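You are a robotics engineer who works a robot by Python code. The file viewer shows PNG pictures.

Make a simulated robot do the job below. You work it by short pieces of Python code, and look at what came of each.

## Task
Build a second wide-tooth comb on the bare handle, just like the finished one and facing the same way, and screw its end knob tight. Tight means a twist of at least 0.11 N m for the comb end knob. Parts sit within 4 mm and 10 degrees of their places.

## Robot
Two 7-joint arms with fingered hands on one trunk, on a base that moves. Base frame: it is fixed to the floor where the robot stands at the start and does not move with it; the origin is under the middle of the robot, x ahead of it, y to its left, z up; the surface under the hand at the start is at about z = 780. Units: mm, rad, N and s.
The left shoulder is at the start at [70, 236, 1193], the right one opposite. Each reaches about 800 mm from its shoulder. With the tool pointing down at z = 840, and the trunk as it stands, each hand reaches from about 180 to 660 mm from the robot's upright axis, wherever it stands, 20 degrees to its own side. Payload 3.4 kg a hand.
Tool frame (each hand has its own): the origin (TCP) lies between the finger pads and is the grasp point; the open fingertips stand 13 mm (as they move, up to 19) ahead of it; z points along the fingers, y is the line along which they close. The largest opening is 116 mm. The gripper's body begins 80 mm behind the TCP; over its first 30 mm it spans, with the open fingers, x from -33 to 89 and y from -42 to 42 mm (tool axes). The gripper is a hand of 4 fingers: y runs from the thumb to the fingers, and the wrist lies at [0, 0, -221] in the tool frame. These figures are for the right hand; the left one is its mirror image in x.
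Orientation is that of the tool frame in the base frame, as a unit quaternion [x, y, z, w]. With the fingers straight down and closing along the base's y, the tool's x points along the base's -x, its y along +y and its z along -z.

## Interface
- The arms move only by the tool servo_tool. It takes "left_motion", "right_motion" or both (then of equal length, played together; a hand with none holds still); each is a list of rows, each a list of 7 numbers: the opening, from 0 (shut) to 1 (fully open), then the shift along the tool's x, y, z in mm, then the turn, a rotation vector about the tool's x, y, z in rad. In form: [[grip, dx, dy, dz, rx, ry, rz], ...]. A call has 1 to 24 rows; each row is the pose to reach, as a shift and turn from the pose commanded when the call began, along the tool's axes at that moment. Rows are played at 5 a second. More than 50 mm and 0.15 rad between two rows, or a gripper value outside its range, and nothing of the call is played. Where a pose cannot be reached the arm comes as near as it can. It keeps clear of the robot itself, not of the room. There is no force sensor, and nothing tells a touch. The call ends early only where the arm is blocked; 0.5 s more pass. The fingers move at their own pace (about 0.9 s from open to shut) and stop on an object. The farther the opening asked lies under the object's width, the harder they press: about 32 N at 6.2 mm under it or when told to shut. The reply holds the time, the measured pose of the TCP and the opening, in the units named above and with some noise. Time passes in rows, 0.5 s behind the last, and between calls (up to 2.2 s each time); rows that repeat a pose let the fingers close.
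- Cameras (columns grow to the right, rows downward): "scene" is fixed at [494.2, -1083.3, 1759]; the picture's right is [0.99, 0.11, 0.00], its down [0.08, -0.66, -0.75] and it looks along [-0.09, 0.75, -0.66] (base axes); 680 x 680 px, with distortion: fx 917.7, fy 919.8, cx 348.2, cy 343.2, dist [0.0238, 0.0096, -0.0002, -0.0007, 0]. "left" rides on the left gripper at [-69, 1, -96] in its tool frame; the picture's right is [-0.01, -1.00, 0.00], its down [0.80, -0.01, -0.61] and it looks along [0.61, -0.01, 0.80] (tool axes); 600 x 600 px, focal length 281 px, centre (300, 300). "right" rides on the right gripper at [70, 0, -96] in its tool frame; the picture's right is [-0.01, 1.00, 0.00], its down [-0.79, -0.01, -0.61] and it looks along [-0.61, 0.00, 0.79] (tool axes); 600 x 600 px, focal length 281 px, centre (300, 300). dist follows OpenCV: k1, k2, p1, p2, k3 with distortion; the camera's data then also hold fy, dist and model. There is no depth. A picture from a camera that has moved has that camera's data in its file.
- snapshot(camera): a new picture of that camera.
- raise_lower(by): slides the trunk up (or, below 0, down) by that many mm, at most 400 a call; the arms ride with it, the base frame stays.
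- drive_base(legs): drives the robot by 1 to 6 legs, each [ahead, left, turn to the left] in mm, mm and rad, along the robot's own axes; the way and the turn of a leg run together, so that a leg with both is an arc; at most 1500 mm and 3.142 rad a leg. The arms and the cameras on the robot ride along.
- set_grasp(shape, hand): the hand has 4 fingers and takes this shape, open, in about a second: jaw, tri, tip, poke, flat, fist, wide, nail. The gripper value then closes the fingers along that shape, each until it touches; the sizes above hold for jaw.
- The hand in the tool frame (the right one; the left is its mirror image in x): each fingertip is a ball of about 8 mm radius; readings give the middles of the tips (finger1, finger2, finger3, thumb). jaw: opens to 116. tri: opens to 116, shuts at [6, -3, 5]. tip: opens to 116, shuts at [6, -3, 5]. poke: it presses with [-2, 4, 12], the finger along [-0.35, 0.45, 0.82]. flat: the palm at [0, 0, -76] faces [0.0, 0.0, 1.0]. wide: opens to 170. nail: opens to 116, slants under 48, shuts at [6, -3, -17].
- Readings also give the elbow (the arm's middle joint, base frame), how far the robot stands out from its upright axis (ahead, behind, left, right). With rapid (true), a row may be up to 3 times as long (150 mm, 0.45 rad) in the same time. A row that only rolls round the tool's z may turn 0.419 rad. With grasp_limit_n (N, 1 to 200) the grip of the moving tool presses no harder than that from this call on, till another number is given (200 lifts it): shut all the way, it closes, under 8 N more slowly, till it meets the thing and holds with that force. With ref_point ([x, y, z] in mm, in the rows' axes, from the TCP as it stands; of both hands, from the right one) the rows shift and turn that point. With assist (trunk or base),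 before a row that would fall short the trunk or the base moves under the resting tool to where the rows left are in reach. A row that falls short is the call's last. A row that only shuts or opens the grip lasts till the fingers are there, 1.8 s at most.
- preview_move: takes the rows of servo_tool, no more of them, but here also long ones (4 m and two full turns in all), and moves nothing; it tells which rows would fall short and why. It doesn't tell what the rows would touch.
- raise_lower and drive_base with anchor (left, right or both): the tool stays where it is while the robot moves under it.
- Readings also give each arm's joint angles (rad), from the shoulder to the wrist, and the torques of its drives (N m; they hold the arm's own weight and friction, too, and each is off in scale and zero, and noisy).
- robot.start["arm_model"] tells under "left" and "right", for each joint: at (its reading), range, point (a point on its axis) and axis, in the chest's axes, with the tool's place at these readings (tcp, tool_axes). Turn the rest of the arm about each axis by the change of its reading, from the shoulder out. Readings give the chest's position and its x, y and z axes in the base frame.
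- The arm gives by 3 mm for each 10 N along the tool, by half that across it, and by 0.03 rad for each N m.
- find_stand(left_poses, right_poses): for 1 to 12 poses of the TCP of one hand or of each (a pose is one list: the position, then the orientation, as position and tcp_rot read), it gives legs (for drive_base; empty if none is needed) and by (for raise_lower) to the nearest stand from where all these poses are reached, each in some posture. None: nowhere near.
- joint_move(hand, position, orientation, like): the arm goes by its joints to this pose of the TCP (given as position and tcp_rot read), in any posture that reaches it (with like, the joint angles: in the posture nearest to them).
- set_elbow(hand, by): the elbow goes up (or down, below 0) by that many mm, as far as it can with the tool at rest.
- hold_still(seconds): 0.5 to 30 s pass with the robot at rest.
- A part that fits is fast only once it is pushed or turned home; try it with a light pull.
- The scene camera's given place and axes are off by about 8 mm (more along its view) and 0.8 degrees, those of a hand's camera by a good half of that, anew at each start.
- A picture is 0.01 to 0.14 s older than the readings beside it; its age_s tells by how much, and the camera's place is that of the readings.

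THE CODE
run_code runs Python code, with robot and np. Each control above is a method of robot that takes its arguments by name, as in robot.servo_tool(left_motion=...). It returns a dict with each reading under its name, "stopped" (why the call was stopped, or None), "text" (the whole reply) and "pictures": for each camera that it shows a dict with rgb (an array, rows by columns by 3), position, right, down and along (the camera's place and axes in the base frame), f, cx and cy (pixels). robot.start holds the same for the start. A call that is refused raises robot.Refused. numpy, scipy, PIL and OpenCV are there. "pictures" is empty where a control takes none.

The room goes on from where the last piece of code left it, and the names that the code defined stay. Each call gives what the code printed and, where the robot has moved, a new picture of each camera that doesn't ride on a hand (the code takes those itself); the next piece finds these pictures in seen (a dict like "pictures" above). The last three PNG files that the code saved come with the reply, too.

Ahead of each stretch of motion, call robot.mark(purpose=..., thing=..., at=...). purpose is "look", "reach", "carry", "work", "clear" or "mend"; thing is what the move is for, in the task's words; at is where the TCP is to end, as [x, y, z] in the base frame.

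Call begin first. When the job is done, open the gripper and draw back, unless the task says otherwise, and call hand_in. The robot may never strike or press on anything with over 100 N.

Request:
begin()

```text
The code runs in /workdir/runs/start0.
t: 0.0
left_position: [404.6, -68.8, 1131.2]
left_tcp_rot: [0.0, 1.0, 0.001, -0.001]
left_opening: 116.1
left_shape: jaw
left_fingertips: [[-19.0, 65.7, 5.1], [19.1, 66.3, 5.3], [18.6, -66.5, 5.1], [-18.8, -65.9, 5.0]]
left_joint angles: [1.826, 0.038, -1.353, 1.408, -1.349, 1.829, -0.143]
left_joint torques: [12.66, 1.98, 4.97, -0.45, -0.08, -0.11, 0.0]
left_elbow: [334.6, 215.3, 1267.9]
right_position: [382.7, -407.2, 1078.8]
right_tcp_rot: [0.0, 1.0, 0.0, -0.001]
right_opening: 115.9
right_shape: jaw
right_fingertips: [[18.5, 65.4, 4.8], [-19.1, 65.9, 5.4], [-18.4, -65.9, 4.8], [19.1, -66.2, 5.2]]
right_joint angles: [0.087, 1.826, 0.112, 1.962, 1.883, -1.655, -1.164]
right_joint torques: [5.64, 8.49, 4.8, -2.24, 0.0, 0.03, -0.08]
right_elbow: [92.5, -495.5, 1265.4]
trunk travel left (down, up): [-700.0, 240.0]
robot x, y, heading: [-0.5, -2.0, 0.001]
stands out: [501.0, 263.0, 293.0, 572.0]
chest position: [3.8, -1.9, 1193.4]
chest axes: [[1.0, 0.0, -0.0023], [0.0, 1.0, 0.0017], [0.0023, -0.0017, 1.0]]
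at 0 s; pictures: scene
```

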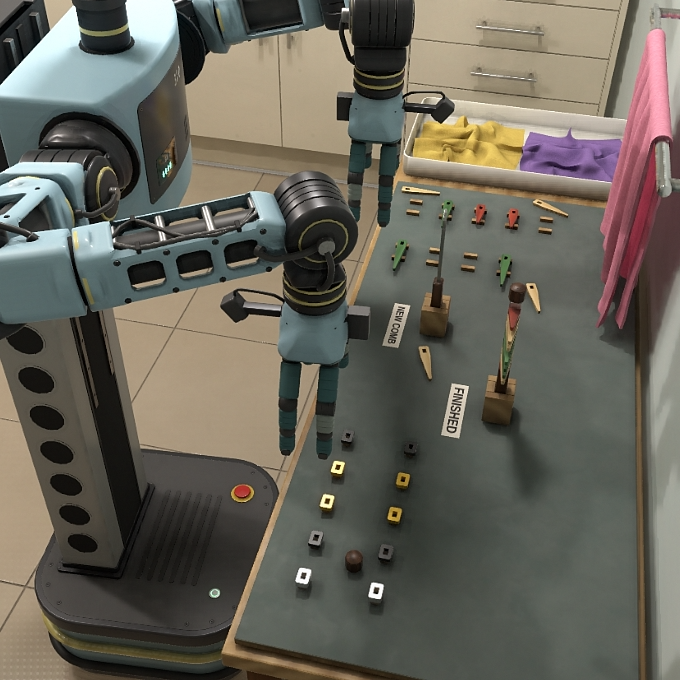

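```python
from PIL import Image
import json
print({k:v for k,v in robot.start.items() if k not in('pictures','text')})
S={}
for c in ['scene','left','right']:
    r=robot.snapshot(camera=c)
    p=r['pictures'][c]; S[c]=p
    print(c,{k:v for k,v in p.items() if k!='rgb'})
Image.fromarray(S['left']['rgb']).resize((1200,1200),Image.LANCZOS).save('l.png')
Image.fromarray(S['right']['rgb']).resize((1200,1200),Image.LANCZOS).save('r.png')
Image.fromarray(S['scene']['rgb']).crop((370,170,600,440)).resize((1150,1350),Image.LANCZOS).save('s.png')
```

```text
{'stopped': None, 't': 0.0, 'left_position': [404.6, -68.8, 1131.2], 'left_tcp_rot': [0.0, 1.0, 0.001, -0.001], 'left_opening': 116.1, 'left_shape': 'jaw', 'left_fingertips': [[-19.0, 65.7, 5.1], [19.1, 66.3, 5.3], [18.6, -66.5, 5.1], [-18.8, -65.9, 5.0]], 'left_joint angles': [1.826, 0.038, -1.353, 1.408, -1.349, 1.829, -0.143], 'left_joint torques': [12.66, 1.98, 4.97, -0.45, -0.08, -0.11, 0.0], 'left_elbow': [334.6, 215.3, 1267.9], 'right_position': [382.7, -407.2, 1078.8], 'right_tcp_rot': [0.0, 1.0, 0.0, -0.001], 'right_opening': 115.9, 'right_shape': 'jaw', 'right_fingertips': [[18.5, 65.4, 4.8], [-19.1, 65.9, 5.4], [-18.4, -65.9, 4.8], [19.1, -66.2, 5.2]], 'right_joint angles': [0.087, 1.826, 0.112, 1.962, 1.883, -1.655, -1.164], 'right_joint torques': [5.64, 8.49, 4.8, -2.24, 0.0, 0.03, -0.08], 'right_elbow': [92.5, -495.5, 1265.4], 'trunk travel left (down, up)': [-700.0, 240.0], 'robot x, y, heading': [-0.5, -2.0, 0.001], 'stands out': [501.0, 263.0, 293.0, 572.0], 'chest position': [3.8, -1.9, 1193.4], 'chest axes': [[1.0, 0.0, -0.0023], [0.0, 1.0, 0.0017], [0.0023, -0.0017, 1.0]], 'arm_model': {'left': {'at': [1.82631, 0.0377, -1.35298, 1.40883, -1.34827, 1.82893, -0.14277], 'range': [[-1.15192, 2.96706], [-0.40143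, 2.56563], [-2.56563, 2.56563], [0.03491, 2.51327], [-2.86234, 2.86234], [-2.00713, 2.00713], [-3.00197, 3.00197]], 'point': [[67.2, 171.3, 0.0], [67.2, 238.2, -0.2], [146.5, 241.3, 20.7], [330.9, 220.7, 75.8], [371.6, 133.4, 107.1], [399.8, -64.0, 160.4], [400.0, -64.2, 105.4]], 'axis': [[0.0, -1.0, 0.0017], [-0.255, 0.0017, 0.9669], [-0.9662, -0.0382, -0.2548], [0.2569, -0.2175, -0.9416], [-0.1365, 0.9564, -0.2582], [0.9898, 0.1421, 0.0029], [-0.0033, 0.0026, 1.0]], 'slides': [False, False, False, False, False, False, False], 'tcp': [400.5, -64.6, -61.0], 'tool_axes': [[-1.0, 0.0003, -0.0033], [0.0003, 1.0, -0.0026], [0.0033, -0.0026, -1.0]]}, 'right': {'at': [0.08796, 1.82579, 0.11222, 1.9621, 1.88234, -1.65457, -1.16326], 'range': [[-1.15192, 2.96706], [-0.40143, 2.56563], [-2.56563, 2.56563], [0.03491, 2.51327], [-2.86234, 2.86234], [-2.00713, 2.00713], [-3.00197, 3.00197]], 'point': [[67.2, -167.1, 0.5], [67.2, -234.0, 0.7], [65.3, -313.4, 21.4], [89.1, -497.7, 75.5], [188.0, -484.6, 92.7], [376.8, -403.1, 110.5], [377.0, -403.2, 55.5]], 'axis': [[0.0, -1.0, 0.0017], [-0.9959, -0.0002, -0.0902], [-0.0227, -0.9672, 0.253], [-0.1981, 0.2524, 0.9471], [0.9145, 0.3953, 0.086], [0.3965, -0.918, 0.0039], [0.0037, -0.0027, -1.0]], 'slides': [False, False, False, False, False, False, False], 'tcp': [377.6, -403.7, -111.0], 'tool_axes': [[-1.0, -0.0001, -0.0037], [-0.0001, 1.0, -0.0027], [0.0037, -0.0027, -1.0]]}}}
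scene {'position': array([  494.2, -1083.3,  1759. ]), 'right': array([0.9935, 0.1141, 0.    ]), 'down': array([ 0.0754, -0.6563, -0.7507]), 'along': array([-0.0856,  0.7458, -0.6606]), 'f': 917.7, 'cx': 348.2, 'cy': 343.2, 'fy': 919.8, 'dist': array([ 0.0238,  0.0096, -0.0002, -0.0007,  0.    ]), 'model': 'radial', 'age_s': 0.04}
left {'position': array([ 474.3,  -67.6, 1226.3]), 'right': array([ 0.0085, -1.    , -0.0013]), 'down': array([-0.7939, -0.0075,  0.6081]), 'along': array([-0.608 , -0.0041, -0.7939]), 'f': 281.4, 'cx': 300.0, 'cy': 300.0, 'age_s': 0.028}
right {'position': array([ 313. , -407.6, 1175.4]), 'right': array([9.7e-03, 1.0e+00, 6.0e-04]), 'down': array([ 0.7957, -0.0081,  0.6055]), 'along': array([ 0.6055, -0.0054, -0.7958]), 'f': 281.4, 'cx': 300.0, 'cy': 300.0, 'age_s': 0.025}
at 0 s; pictures: l.png, r.png, s.png
```

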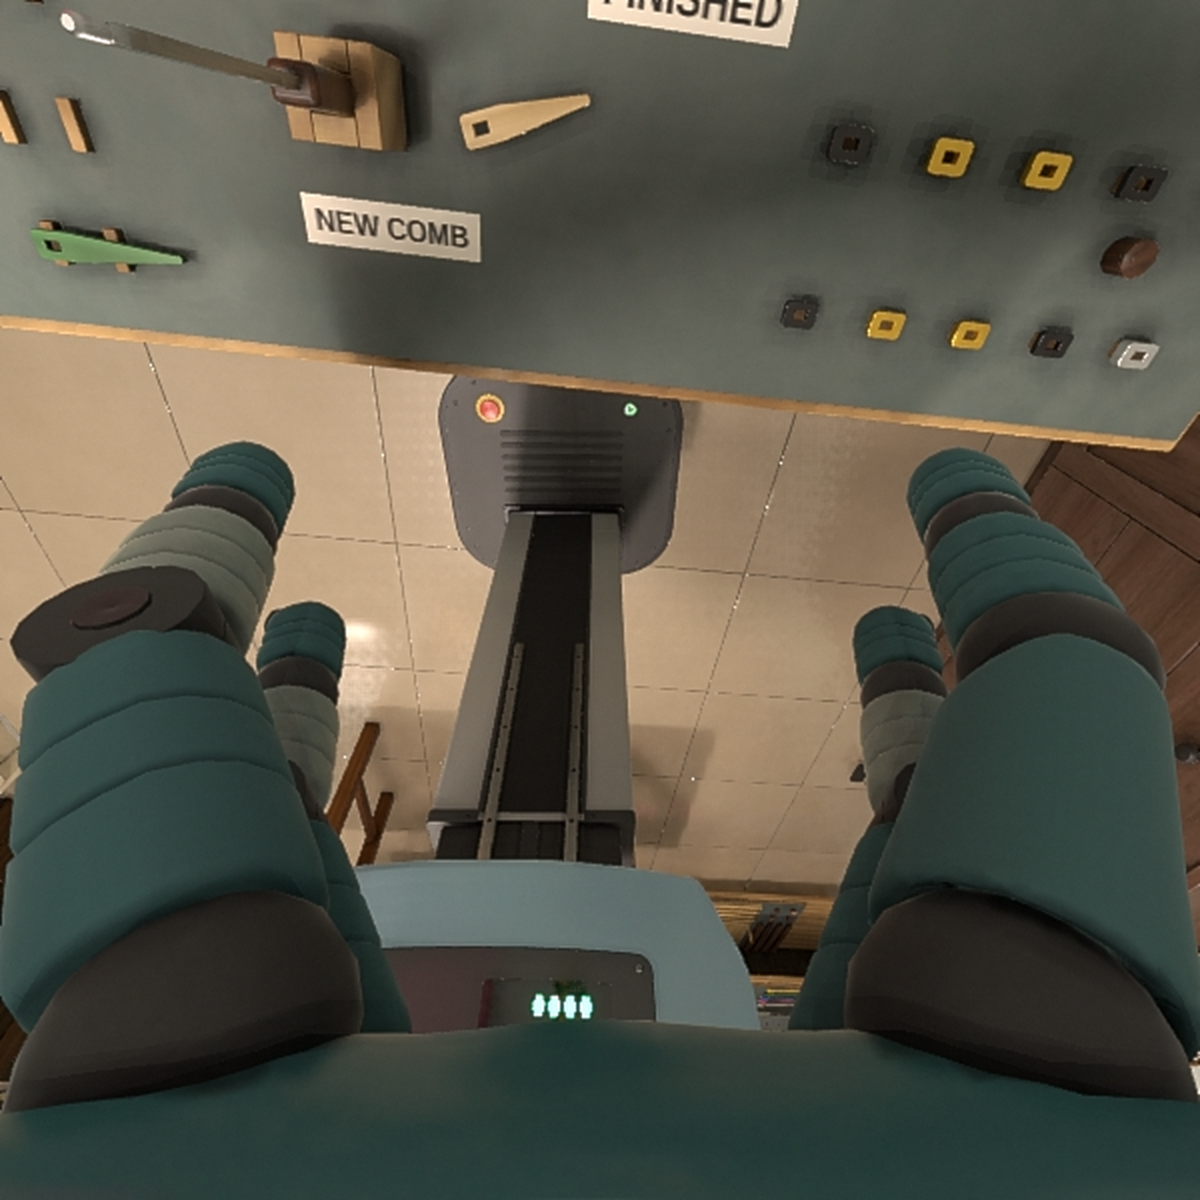

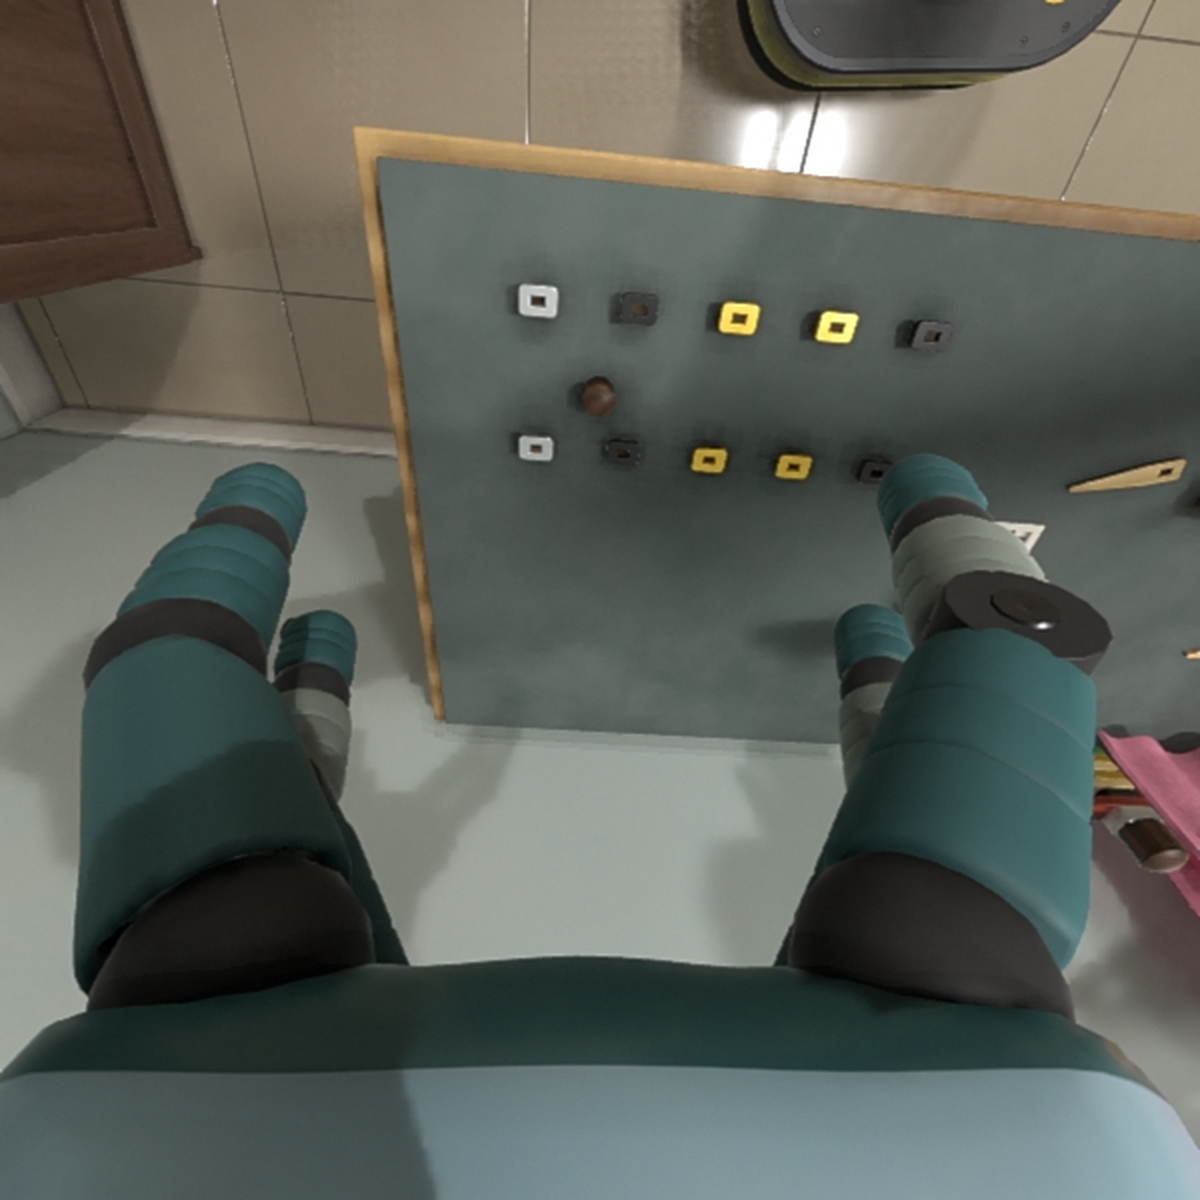

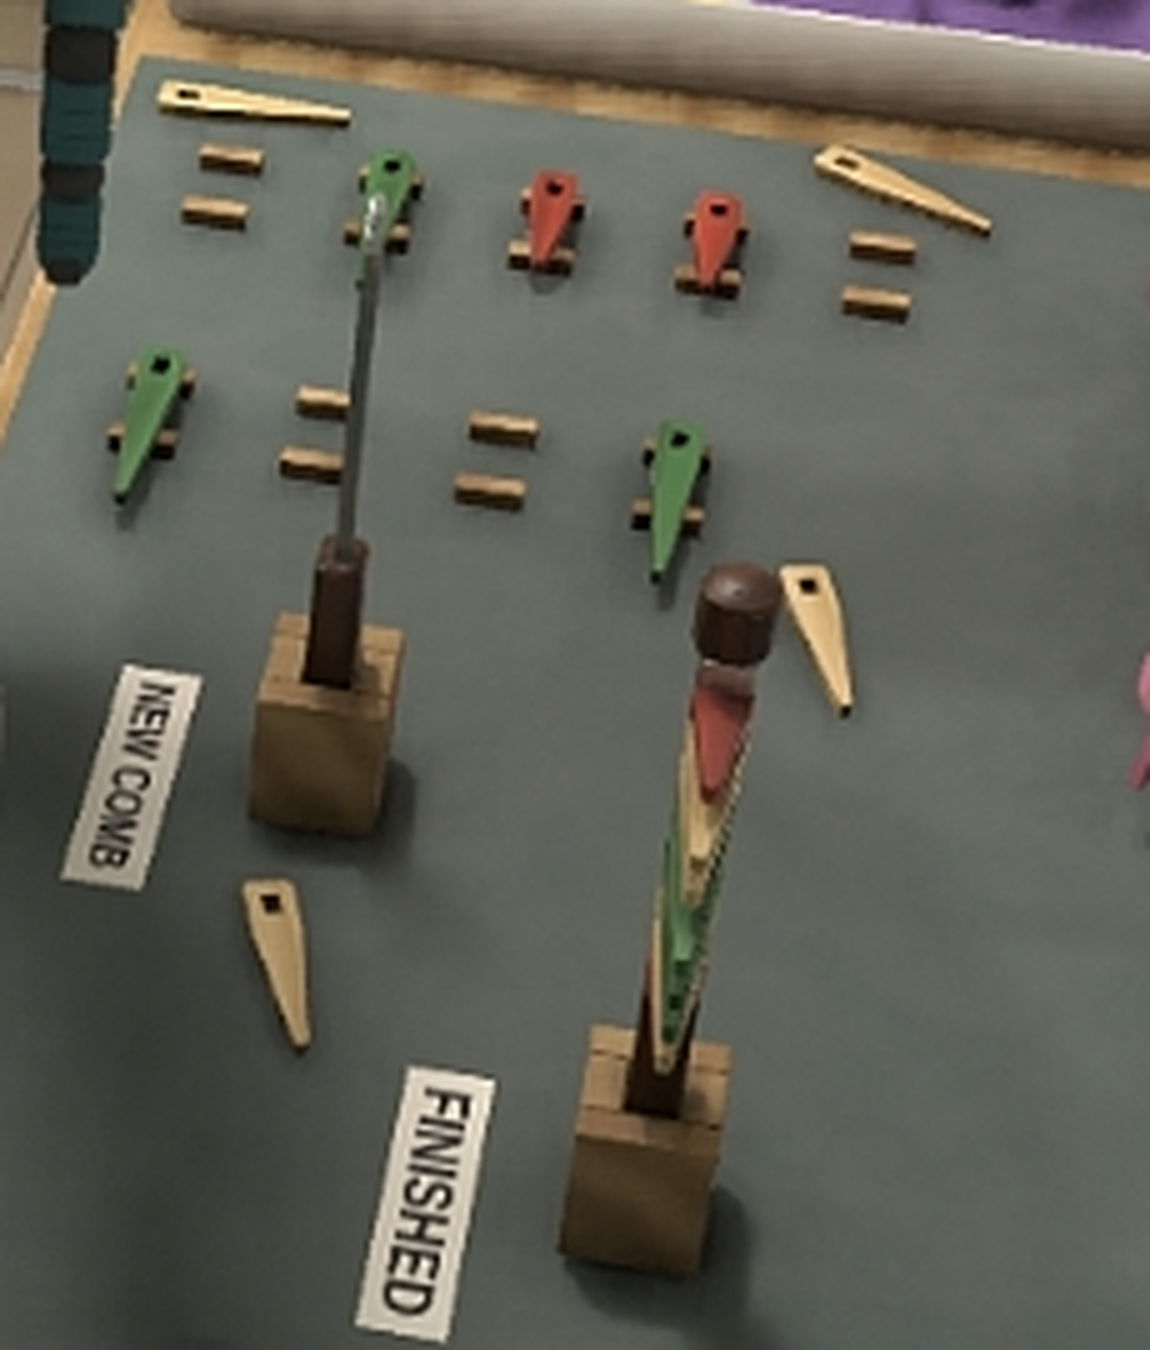

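```python
import cv2
from scipy.spatial.transform import Rotation as R
def ray(p,u,v):
    if 'dist' in p:
        K=np.array([[p['f'],0,p['cx']],[0,p['fy'],p['cy']],[0,0,1]])
        x,y=cv2.undistortPoints(np.array([[[u,v]]],float),K,np.array(p['dist']))[0,0]
    else:
        x=(u-p['cx'])/p['f'];y=(v-p['cy'])/p['f']
    d=x*p['right']+y*p['down']+p['along']; return d/np.linalg.norm(d)
def hit(p,u,v,z):
    d=ray(p,u,v); return p['position']+d*(z-p['position'][2])/d[2]
def proj(p,X):
    X=np.atleast_2d(X)-p['position']
    c=np.stack([X@p['right'],X@p['down'],X@p['along']],1)
    if 'dist' in p:
        K=np.array([[p['f'],0,p['cx']],[0,p['fy'],p['cy']],[0,0,1]])
        return cv2.projectPoints(c,np.zeros(3),np.zeros(3),K,np.array(p['dist']))[0][:,0]
    return np.stack([p['cx']+p['f']*c[:,0]/c[:,2],p['cy']+p['f']*c[:,1]/c[:,2]],1)
def tri(obs):
    A=np.zeros((3,3));b=np.zeros(3)
    for p,u,v in obs:
        d=ray(p,u,v);M=np.eye(3)-np.outer(d,d);A+=M;b+=M@p['position']
    X=np.linalg.solve(A,b)
    return X,[np.round(proj(p,X)[0]-[u,v],1) for p,u,v in obs]
def crop(p,box,s,name,grid=True,gamma=1.0):
    from PIL import ImageDraw
    a=p['rgb'] if isinstance(p,dict) else p
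    if gamma!=1: a=(255*(a/255.)**gamma).astype(np.uint8)
    im=Image.fromarray(a).crop(box); im=im.resize((int(im.width*s),int(im.height*s)),Image.BICUBIC)
    if grid:
        d=ImageDraw.Draw(im)
        st=10 if s>=5 else (20 if s>=3 else 50)
        for x in range((box[0]//st+1)*st,box[2],st):
            X=(x-box[0]+0.5)*s; d.line([(X,0),(X,8)],fill=(255,255,0)); d.text((X-8,10),str(x),fill=(255,255,0))
        for y in range((box[1]//st+1)*st,box[3],st):
            Y=(y-box[1]+0.5)*s; d.line([(0,Y),(8,Y)],fill=(255,255,0)); d.text((10,Y-5),str(y),fill=(255,255,0))
    if name: im.save(name)
    return im
def avg(cam,n=6):
    ps=[robot.snapshot(camera=cam)['pictures'][cam] for i in range(n)]
    p=dict(ps[0]); p['rgb']=np.mean([q['rgb'] for q in ps],0).round().astype(np.uint8)
    for k in ['position','right','down','along']: p[k]=np.mean([q[k] for q in ps],0)
    return p
S0={c:avg(c) for c in ['scene','left','right']}
crop(S0['scene'],(470,270,550,430),8,'a.png',gamma=0.7)
crop(S0['scene'],(280,420,430,615),7,'b.png',gamma=0.7)
crop(S0['right'],(520,350,600,450),10,'c.png',gamma=0.7)
print(robot.snapshot(camera='scene')['t'])
```

```text
Traceback (most recent call last):
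  File "code2", line 49, in <module>
    print(robot.snapshot(camera='scene')['t'])
          ~~~~~~~~~~~~~~~~~~~~~~~~~~~~~~^^^^^
KeyError: 't'
at 0 s; pictures: a.png, b.png, c.png
```

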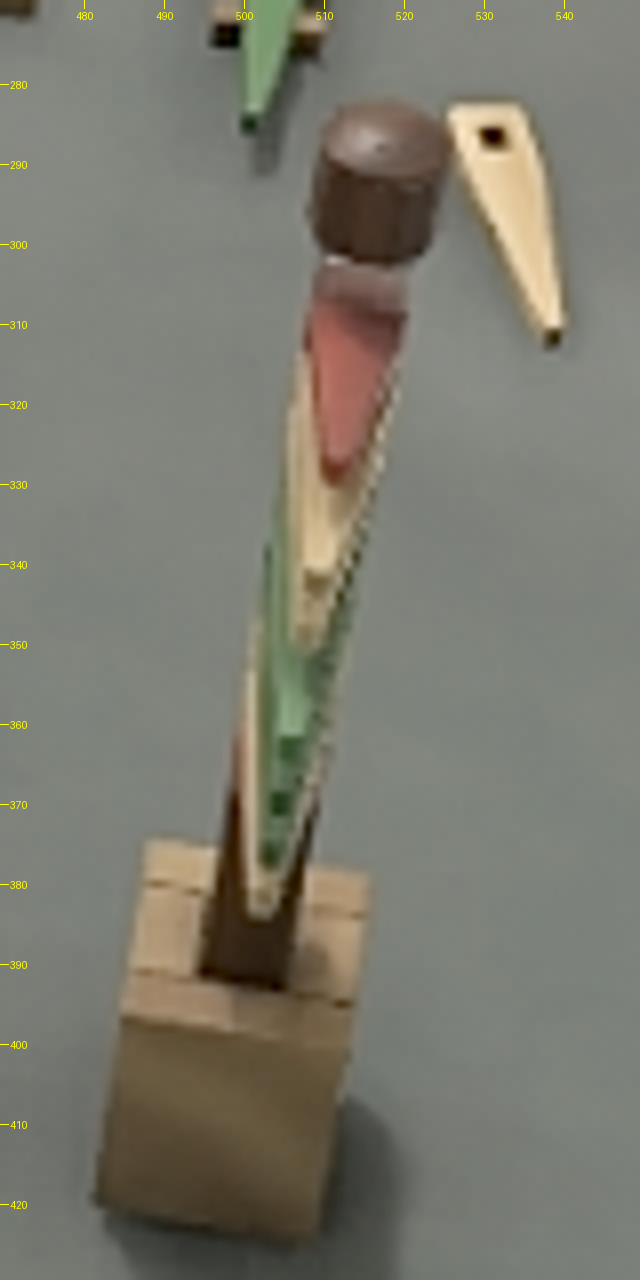

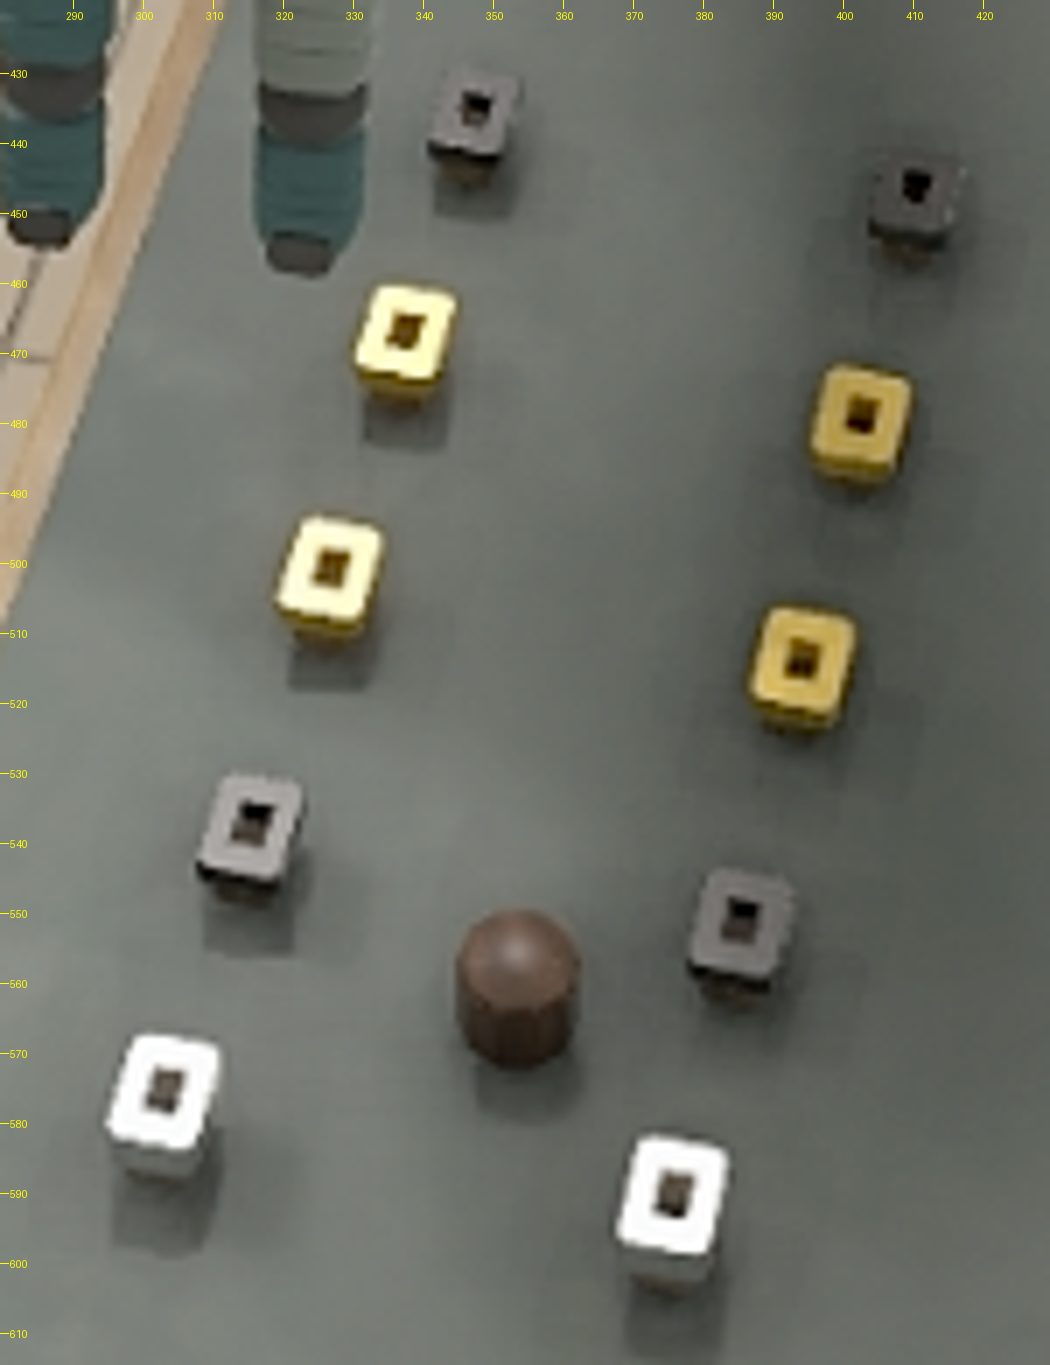

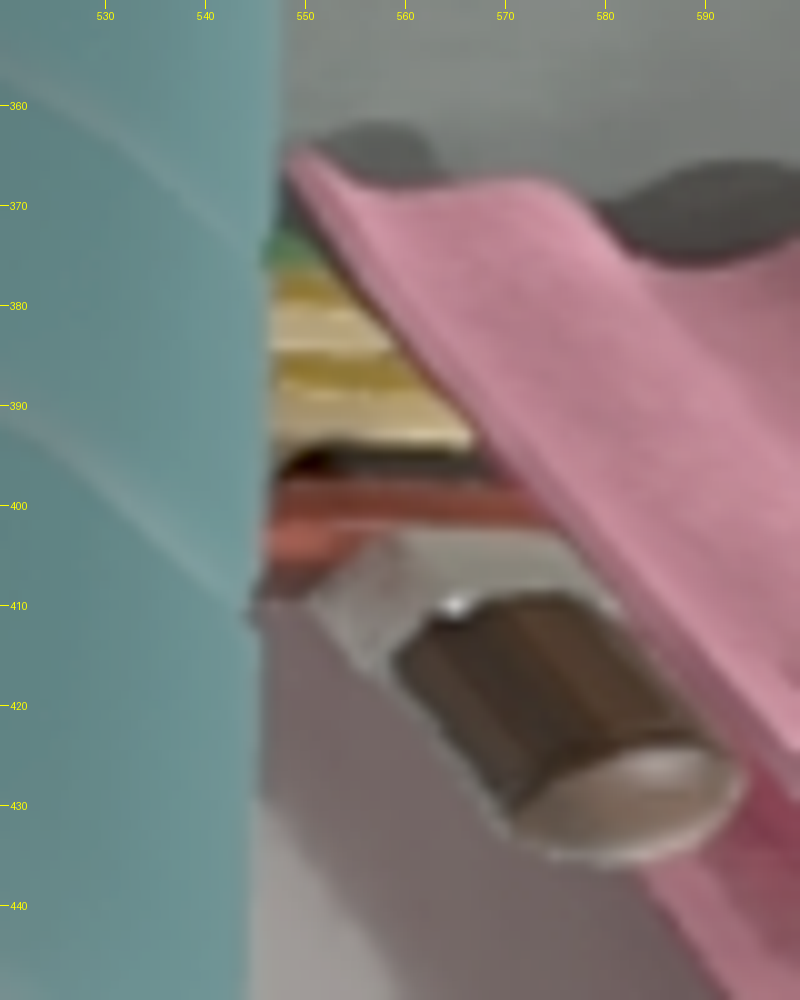

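```python
sc,L0,R0=S0['scene'],S0['left'],S0['right']
sp={ # scene, left, right
'k1':((347.2,435),(399.5,156.5),(465.5,167.5)),
'y1':((337.3,467),(443.5,162),(418,163.5)),
'y2':((326.6,500.7),(485.5,167),(369.3,159.3)),
'k2':((315.4,537.3),(526.5,171),(318.5,154.5)),
'w1':((303,575.3),(568,177),(268.8,150.3)),
'k3':((410.2,446),(425,72),(437,235)),
'y3':((402.2,478.8),(475,78.5),(397,233)),
'y4':((394,513.8),(524.5,85),(354.3,230)),
'k4':((385.1,551),(571,91),(311,226)),
'w2':((375.7,590.2),None,(267.7,224)),
}
for k,(a,b,c) in sp.items():
    o=[(sc,*a)]+([(L0,*b)] if b else [])+[(R0,*c)]
    X,e=tri(o); print(k,X.round(1),e, '| LR', tri(o[1:])[0].round(1) if b else '')
print('post top',tri([(sc,445,210.5),(L0,34,11)]))
print('handle top',tri([(sc,438.5,279.5),(L0,143,38)]))
print('fin knob top',tri([(sc,517,287),(R0,582,430)]))
print('tooth hole',tri([(sc,424,350.5),(L0,240.5,64),(R0,583,235.5)]))
print('tooth tip',tri([(sc,430.2,378.5),(L0,294,50),(R0,535.5,244)]))
print('knob',tri([(sc,353.3,557),(L0,569,128),(R0,298,199)]))
print('green',tri([(sc,402,242.5),(L0,26,122)]),tri([(sc,394,268.5),(L0,91,130)]))
crop(L0,(0,0,320,160),4,'a.png',gamma=0.8)
crop(L0,(380,50,600,200),6,'b.png',gamma=0.8)
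crop(R0,(240,130,480,250),6,'c.png',gamma=0.8)
```

```text
k1 [ 394.6 -203.5  804.1] [array([2. , 1.9]), array([-0.1,  2.5]), array([2. , 0.3])] | LR [ 396.1 -204.   799.5]
y1 [ 388.6 -264.5  806.2] [array([2.5, 1.4]), array([-0.2,  2.6]), array([ 1.3, -0.2])] | LR [ 390.4 -265.   802.7]
y2 [ 382.7 -324.2  807.3] [array([3.1, 1.3]), array([-0.3,  2.8]), array([ 1.2, -0.7])] | LR [ 384.8 -325.   803.5]
k2 [ 377.1 -384.1  807. ] [array([3.8, 1.9]), array([-0.2,  3.5]), array([ 1.7, -0.6])] | LR [ 379.6 -386.2  801. ]
w1 [ 370.8 -443.   810.5] [array([4.3, 1.4]), array([-0.5,  3.3]), array([ 0.9, -1.3])] | LR [ 373.5 -444.9  805.9]
k3 [ 483.8 -213.2  803.8] [array([1.7, 1.5]), array([-0.4,  3.6]), array([1.5, 0.9])] | LR [ 486.  -213.7  799.1]
y3 [ 478.  -272.8  805.5] [array([2.8, 0.4]), array([-0.9,  3.8]), array([ 0.4, -0. ])] | LR [ 480.5 -272.9  803.1]
y4 [ 472.2 -333.4  806.6] [array([3.3, 0.4]), array([-1.2,  4.1]), array([ 0.3, -0.3])] | LR [ 475.  -333.7  804. ]
k4 [ 466.2 -392.7  806.1] [array([3.9, 0.9]), array([-1.4,  4.8]), array([ 0.8, -0.1])] | LR [ 469.6 -394.2  801.6]
w2 [ 457.3 -453.2  814.1] [array([ 1.9, -1. ]), array([-1. , -1.7])] | LR 
post top (array([ 505.48525171,   80.79126063, 1004.67778919]), [array([ 0., -0.]), array([-0. , -0.1])])
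handle top (array([505.30071953,  74.72989257, 880.91783811]), [array([ 0.8, -0.1]), array([0.6, 1.7])])
fin knob top (array([ 604.98450653, -113.53660919, 1021.50721301]), [array([-0.1, -0.9]), array([-1.4, -0.7])])
tooth hole (array([491.16389633,   3.65921353, 792.49739811]), [array([0.8, 0.3]), array([0. , 1.9]), array([0. , 0.4])])
tooth tip (array([503.91383889, -59.62150914, 793.05086911]), [array([0.8, 0.2]), array([-0.2,  2.2]), array([-0.1,  0.5])])
knob (array([ 428.27027466, -409.67854457,  810.21467954]), [array([4.1, 1.4]), array([-1.3,  4.7]), array([ 1.1, -0. ])])
green (array([433.88758487, 286.93608261, 797.67804097]), [array([-0.6, -0.1]), array([-0.4, -1. ])]) (array([425.65003826, 206.36914194, 798.276537  ]), [array([-0.5, -0.1]), array([-0.2, -0.9])])
at 0 s; pictures: a.png, b.png, c.png
```

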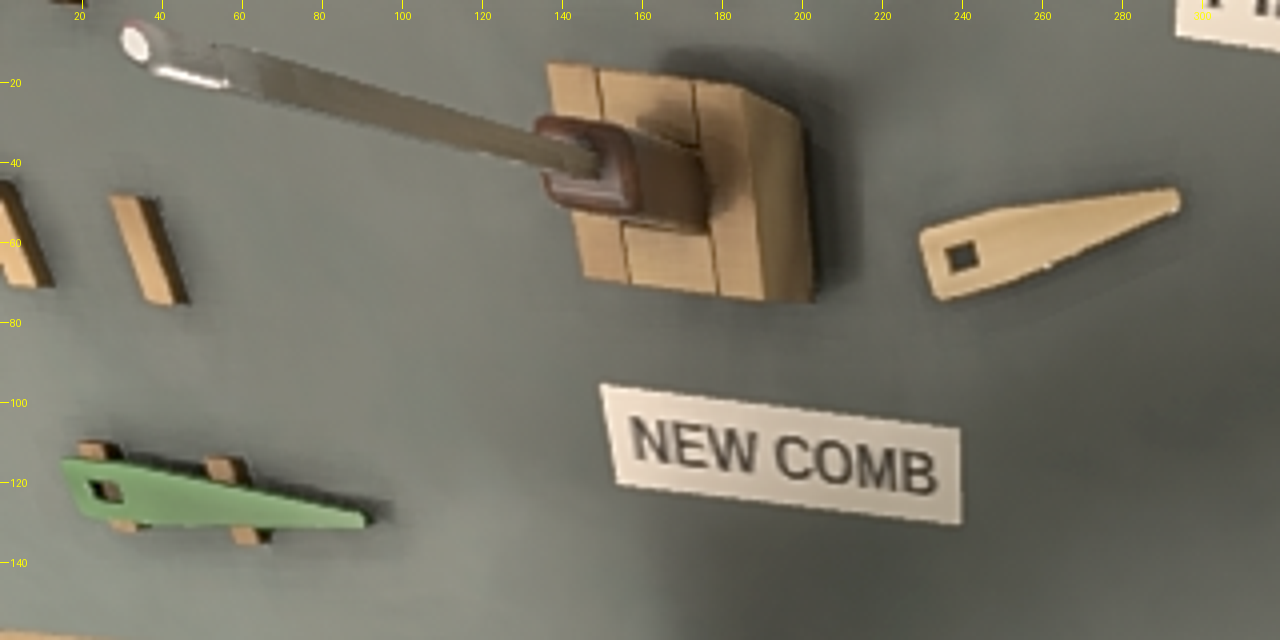

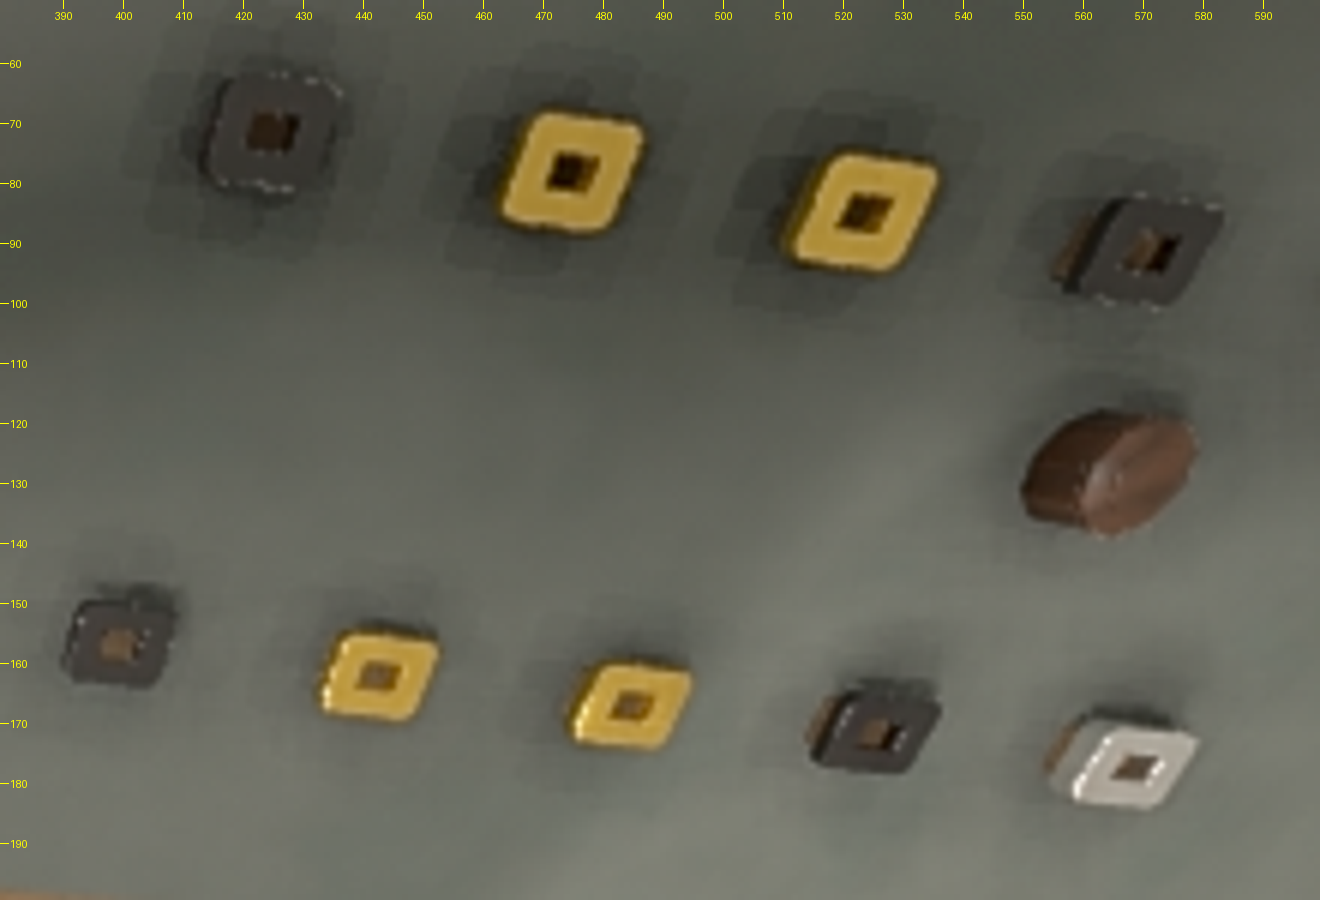

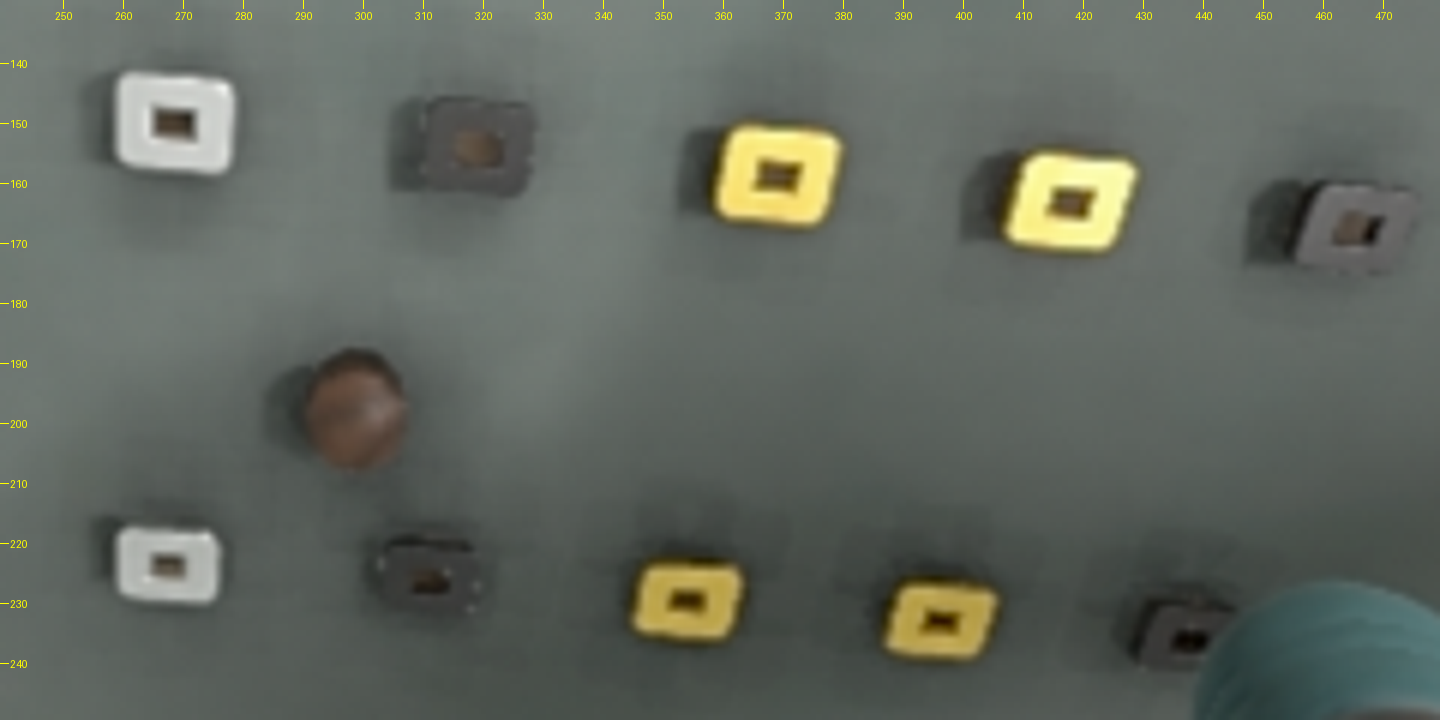

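```python
r=robot.snapshot(camera='right'); print(r.keys(), r['text'])
for c in ['left','right']:
    ps=[robot.snapshot(camera=c)['pictures'][c] for i in range(10)]
    for k in ['position','right','along']:
        print(c,k,np.mean([p[k] for p in ps],0).round(4),np.std([p[k] for p in ps],0).round(4))
    print(np.std([p['rgb'].astype(float) for p in ps],0).mean())
T={'wA':((407.5,188.7),(440,193.5),793),'gB':((448.5,203),(441.5,227),799),'rC':((481,207.5),(478,223),799),'rD':((513.7,212),(511.5,227.5),799),'wE':((539,202),(567.5,215.7),793),
'gF':((402,242.5),(394,268.5),799),'gG':((506,258),(501,285),799),'wH':((531.3,286.5),(538.6,311),793),'wI':((424,350.5),(430.2,378.5),793)}
for k,(a,b,z) in T.items():
    A=hit(sc,*a,z);B=hit(sc,*b,z);d=B-A
    print(k,A.round(1),B.round(1),np.linalg.norm(d).round(1),np.degrees(np.arctan2(d[1],d[0])).round(1))
crop(sc,(385,175,585,300),7,'a.png',gamma=0.8)
crop(sc,(410,195,470,345),8,'b.png',gamma=0.8)
crop(sc,(560,0,680,340),4,'c.png',gamma=0.8)
```

```text
dict_keys(['stopped', 'text', 'taken', 'pictures']) taken
left position [ 474.3  -67.6 1226.3] [0. 0. 0.]
left right [ 0.0085 -1.     -0.0013] [0. 0. 0.]
left along [-0.608  -0.0041 -0.7939] [0. 0. 0.]
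2.4988313259246766
right position [ 313.  -407.6 1175.4] [0. 0. 0.]
right right [9.7e-03 1.0e+00 6.0e-04] [0. 0. 0.]
right along [ 0.6055 -0.0054 -0.7958] [0. 0. 0.]
2.8854345305153246
wA [432.6 476.7 793. ] [496.8 466.4 793. ] 65.0 -9.1
gB [514.3 424.9 799. ] [504.1 342.3 799. ] 83.2 -97.0
rC [576.2 416.2 799. ] [571.  363.1 799. ] 53.4 -95.6
rD [637.5 407.7 799. ] [632.5 355.3 799. ] 52.6 -95.5
wE [687.5 457.4 793. ] [739.  415.6 793. ] 66.3 -39.1
gF [435.1 284.8 799. ] [426.7 205.1 799. ] 80.1 -96.0
gG [621.1 258.4 799. ] [611.6 179.1 799. ] 79.8 -96.9
wH [663.8 188.7 793. ] [673.5 123.4 793. ] 66.0 -81.5
wI [489.9   3.6 793. ] [502.7 -59.3 793. ] 64.2 -78.5
at 0 s; pictures: a.png, b.png, c.png
```

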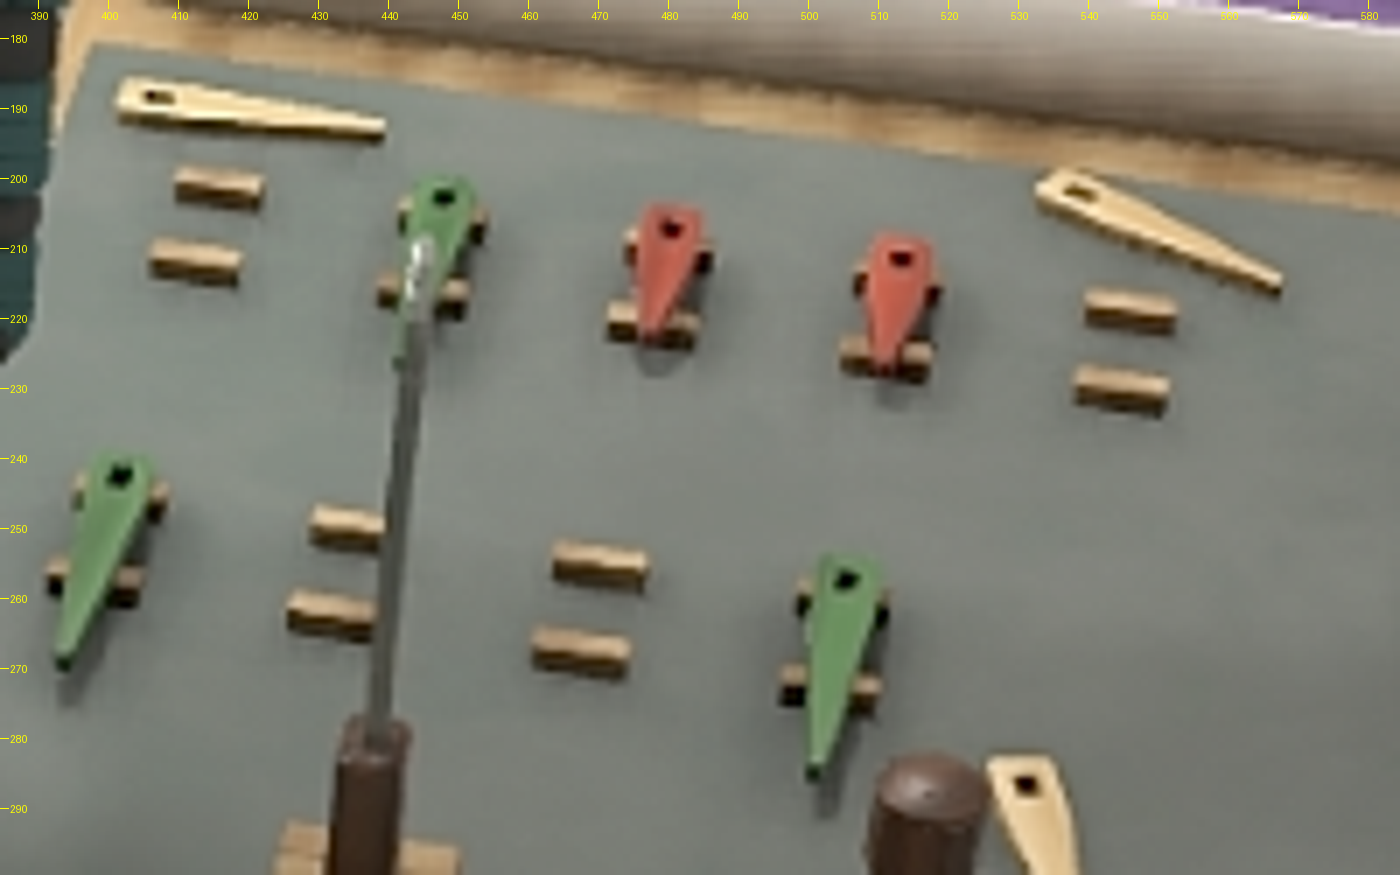

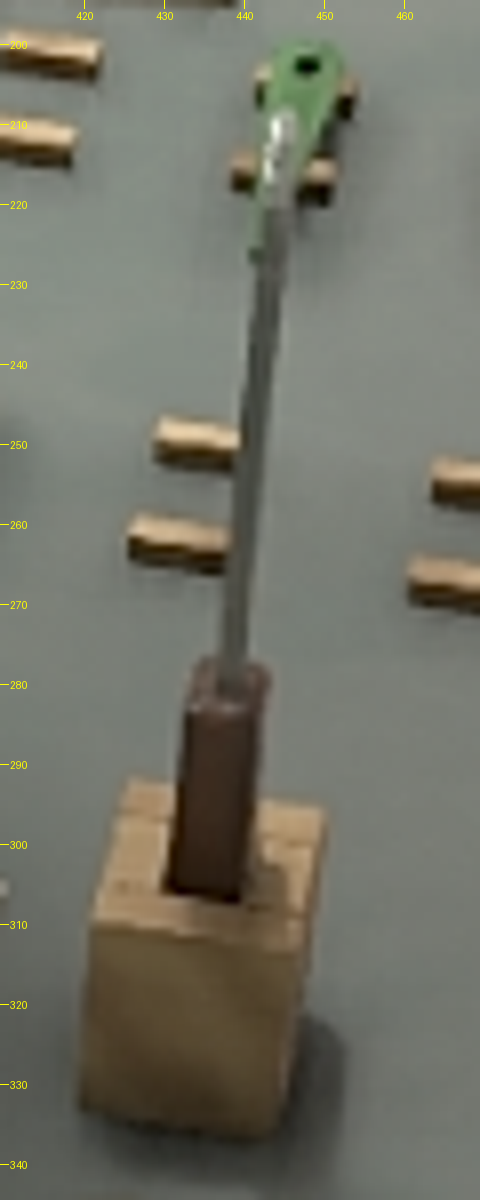

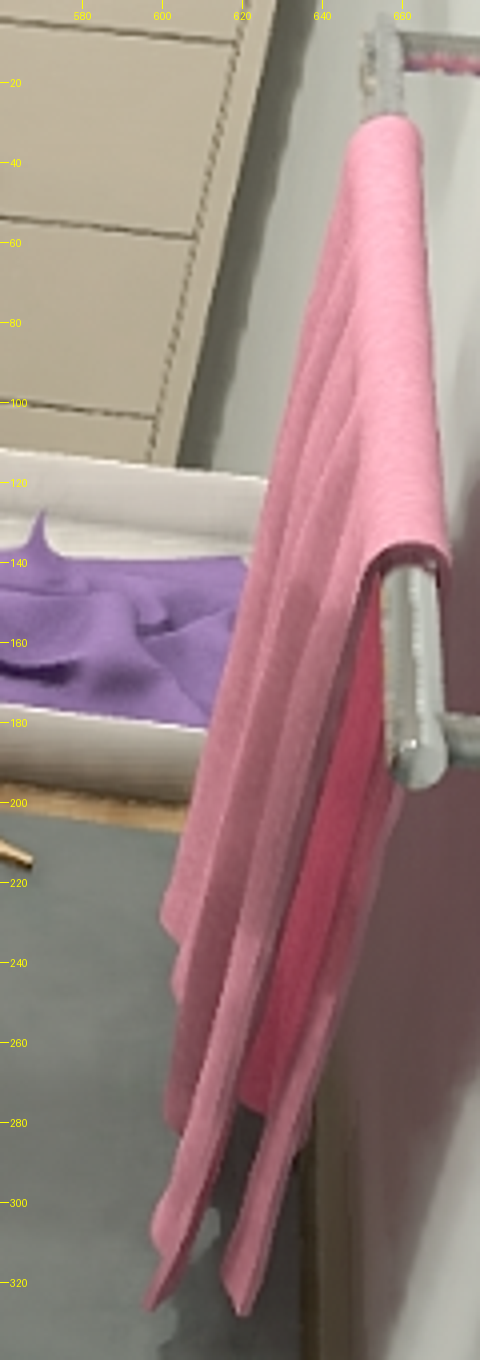

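```python
print('towel corner',tri([(sc,597,326),(R0,549,364)]))
for uv in [(640,600),(636,330),(237,640),(395,183),(605,205)]: print(uv,hit(sc,*uv,787).round(0))
TY=np.radians(-5.7)
def ori(camdir,lean=0.0,hand='right'):
    # camdir: world azimuth (rad) of the camera side of the hand; lean: body leans toward the camera side
    c=np.array([np.cos(camdir),np.sin(camdir),0]); up=np.array([0,0,1.])
    z=-(up*np.cos(lean)+c*np.sin(lean)); xc=c*np.cos(lean)-up*np.sin(lean)
    x=xc if hand=='right' else -xc
    return np.stack([x,np.cross(z,x),z],1)
def pose7(p,M): return list(map(float,p))+list(map(float,R.from_matrix(M).as_quat()))
d=np.radians
Lp=[pose7([505,60,895],ori(TY-np.pi/2,d(20),'left')),pose7([505,60,1030],ori(TY-np.pi/2,d(20),'left')),
 pose7([450,474,797],ori(d(-9),0,'left')),pose7([512,407,802],ori(d(-96),d(20),'left')),pose7([635,390,802],ori(d(-96),d(20),'left')),
 pose7([700,446,797],ori(d(-39),0,'left')),pose7([619,240,802],ori(d(-96),d(20),'left')),pose7([666,171,797],ori(d(-81),d(20),'left')),pose7([493,-14,797],ori(d(-78),d(20),'left')),pose7([433,267,802],ori(d(-96),d(20),'left'))]
Rp=[pose7([505,78,940],ori(TY+np.pi)),pose7([505,78,1040],ori(TY+np.pi)),pose7([371,-443,808],ori(TY+np.pi)),pose7([460,-453,808],ori(TY+np.pi)),pose7([395,-203,808],ori(TY+np.pi))]
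print(robot.find_stand(left_poses=Lp,right_poses=Rp)['text'])
print(robot.find_stand(left_poses=Lp[:5]+Lp[6:],right_poses=Rp)['text'])
print(robot.find_stand(right_poses=Rp)['text'])
for i,p in enumerate(Lp): print(i,robot.find_stand(left_poses=[p])['text'])
```

```text
towel corner (array([764.1840516 ,  88.96800673, 800.83978666]), [array([ 0.1, -1.3]), array([-1.2, -0.6])])
(640, 600) [ 774. -413.  787.]
(636, 330) [830. 100. 787.]
(237, 640) [ 299. -522.  787.]
(395, 183) [406. 505. 787.]
(605, 205) [814. 470. 787.]
legs: [[225.0, 0.0, 0.0], [0.0, 0.0, -0.262]]
by: 100.0
legs: [[225.0, -75.0, 0.0]]
by: 100.0
legs: [[0.0, 0.0, 0.524]]
by: 0.0
0 legs: [[75.0, 0.0, 0.0]]
by: 0.0
1 legs: [[75.0, 0.0, 0.0]]
by: 0.0
2 legs: []
by: -100.0
3 legs: []
by: -100.0
4 legs: [[150.0, 0.0, 0.0]]
by: 0.0
5 legs: [[225.0, 75.0, 0.0]]
by: 0.0
6 legs: [[150.0, 0.0, 0.0]]
by: 0.0
7 legs: [[225.0, 0.0, 0.0]]
by: 0.0
8 legs: [[75.0, -75.0, 0.0]]
by: -100.0
9 legs: []
by: 0.0
at 0 s; pictures: scene
```

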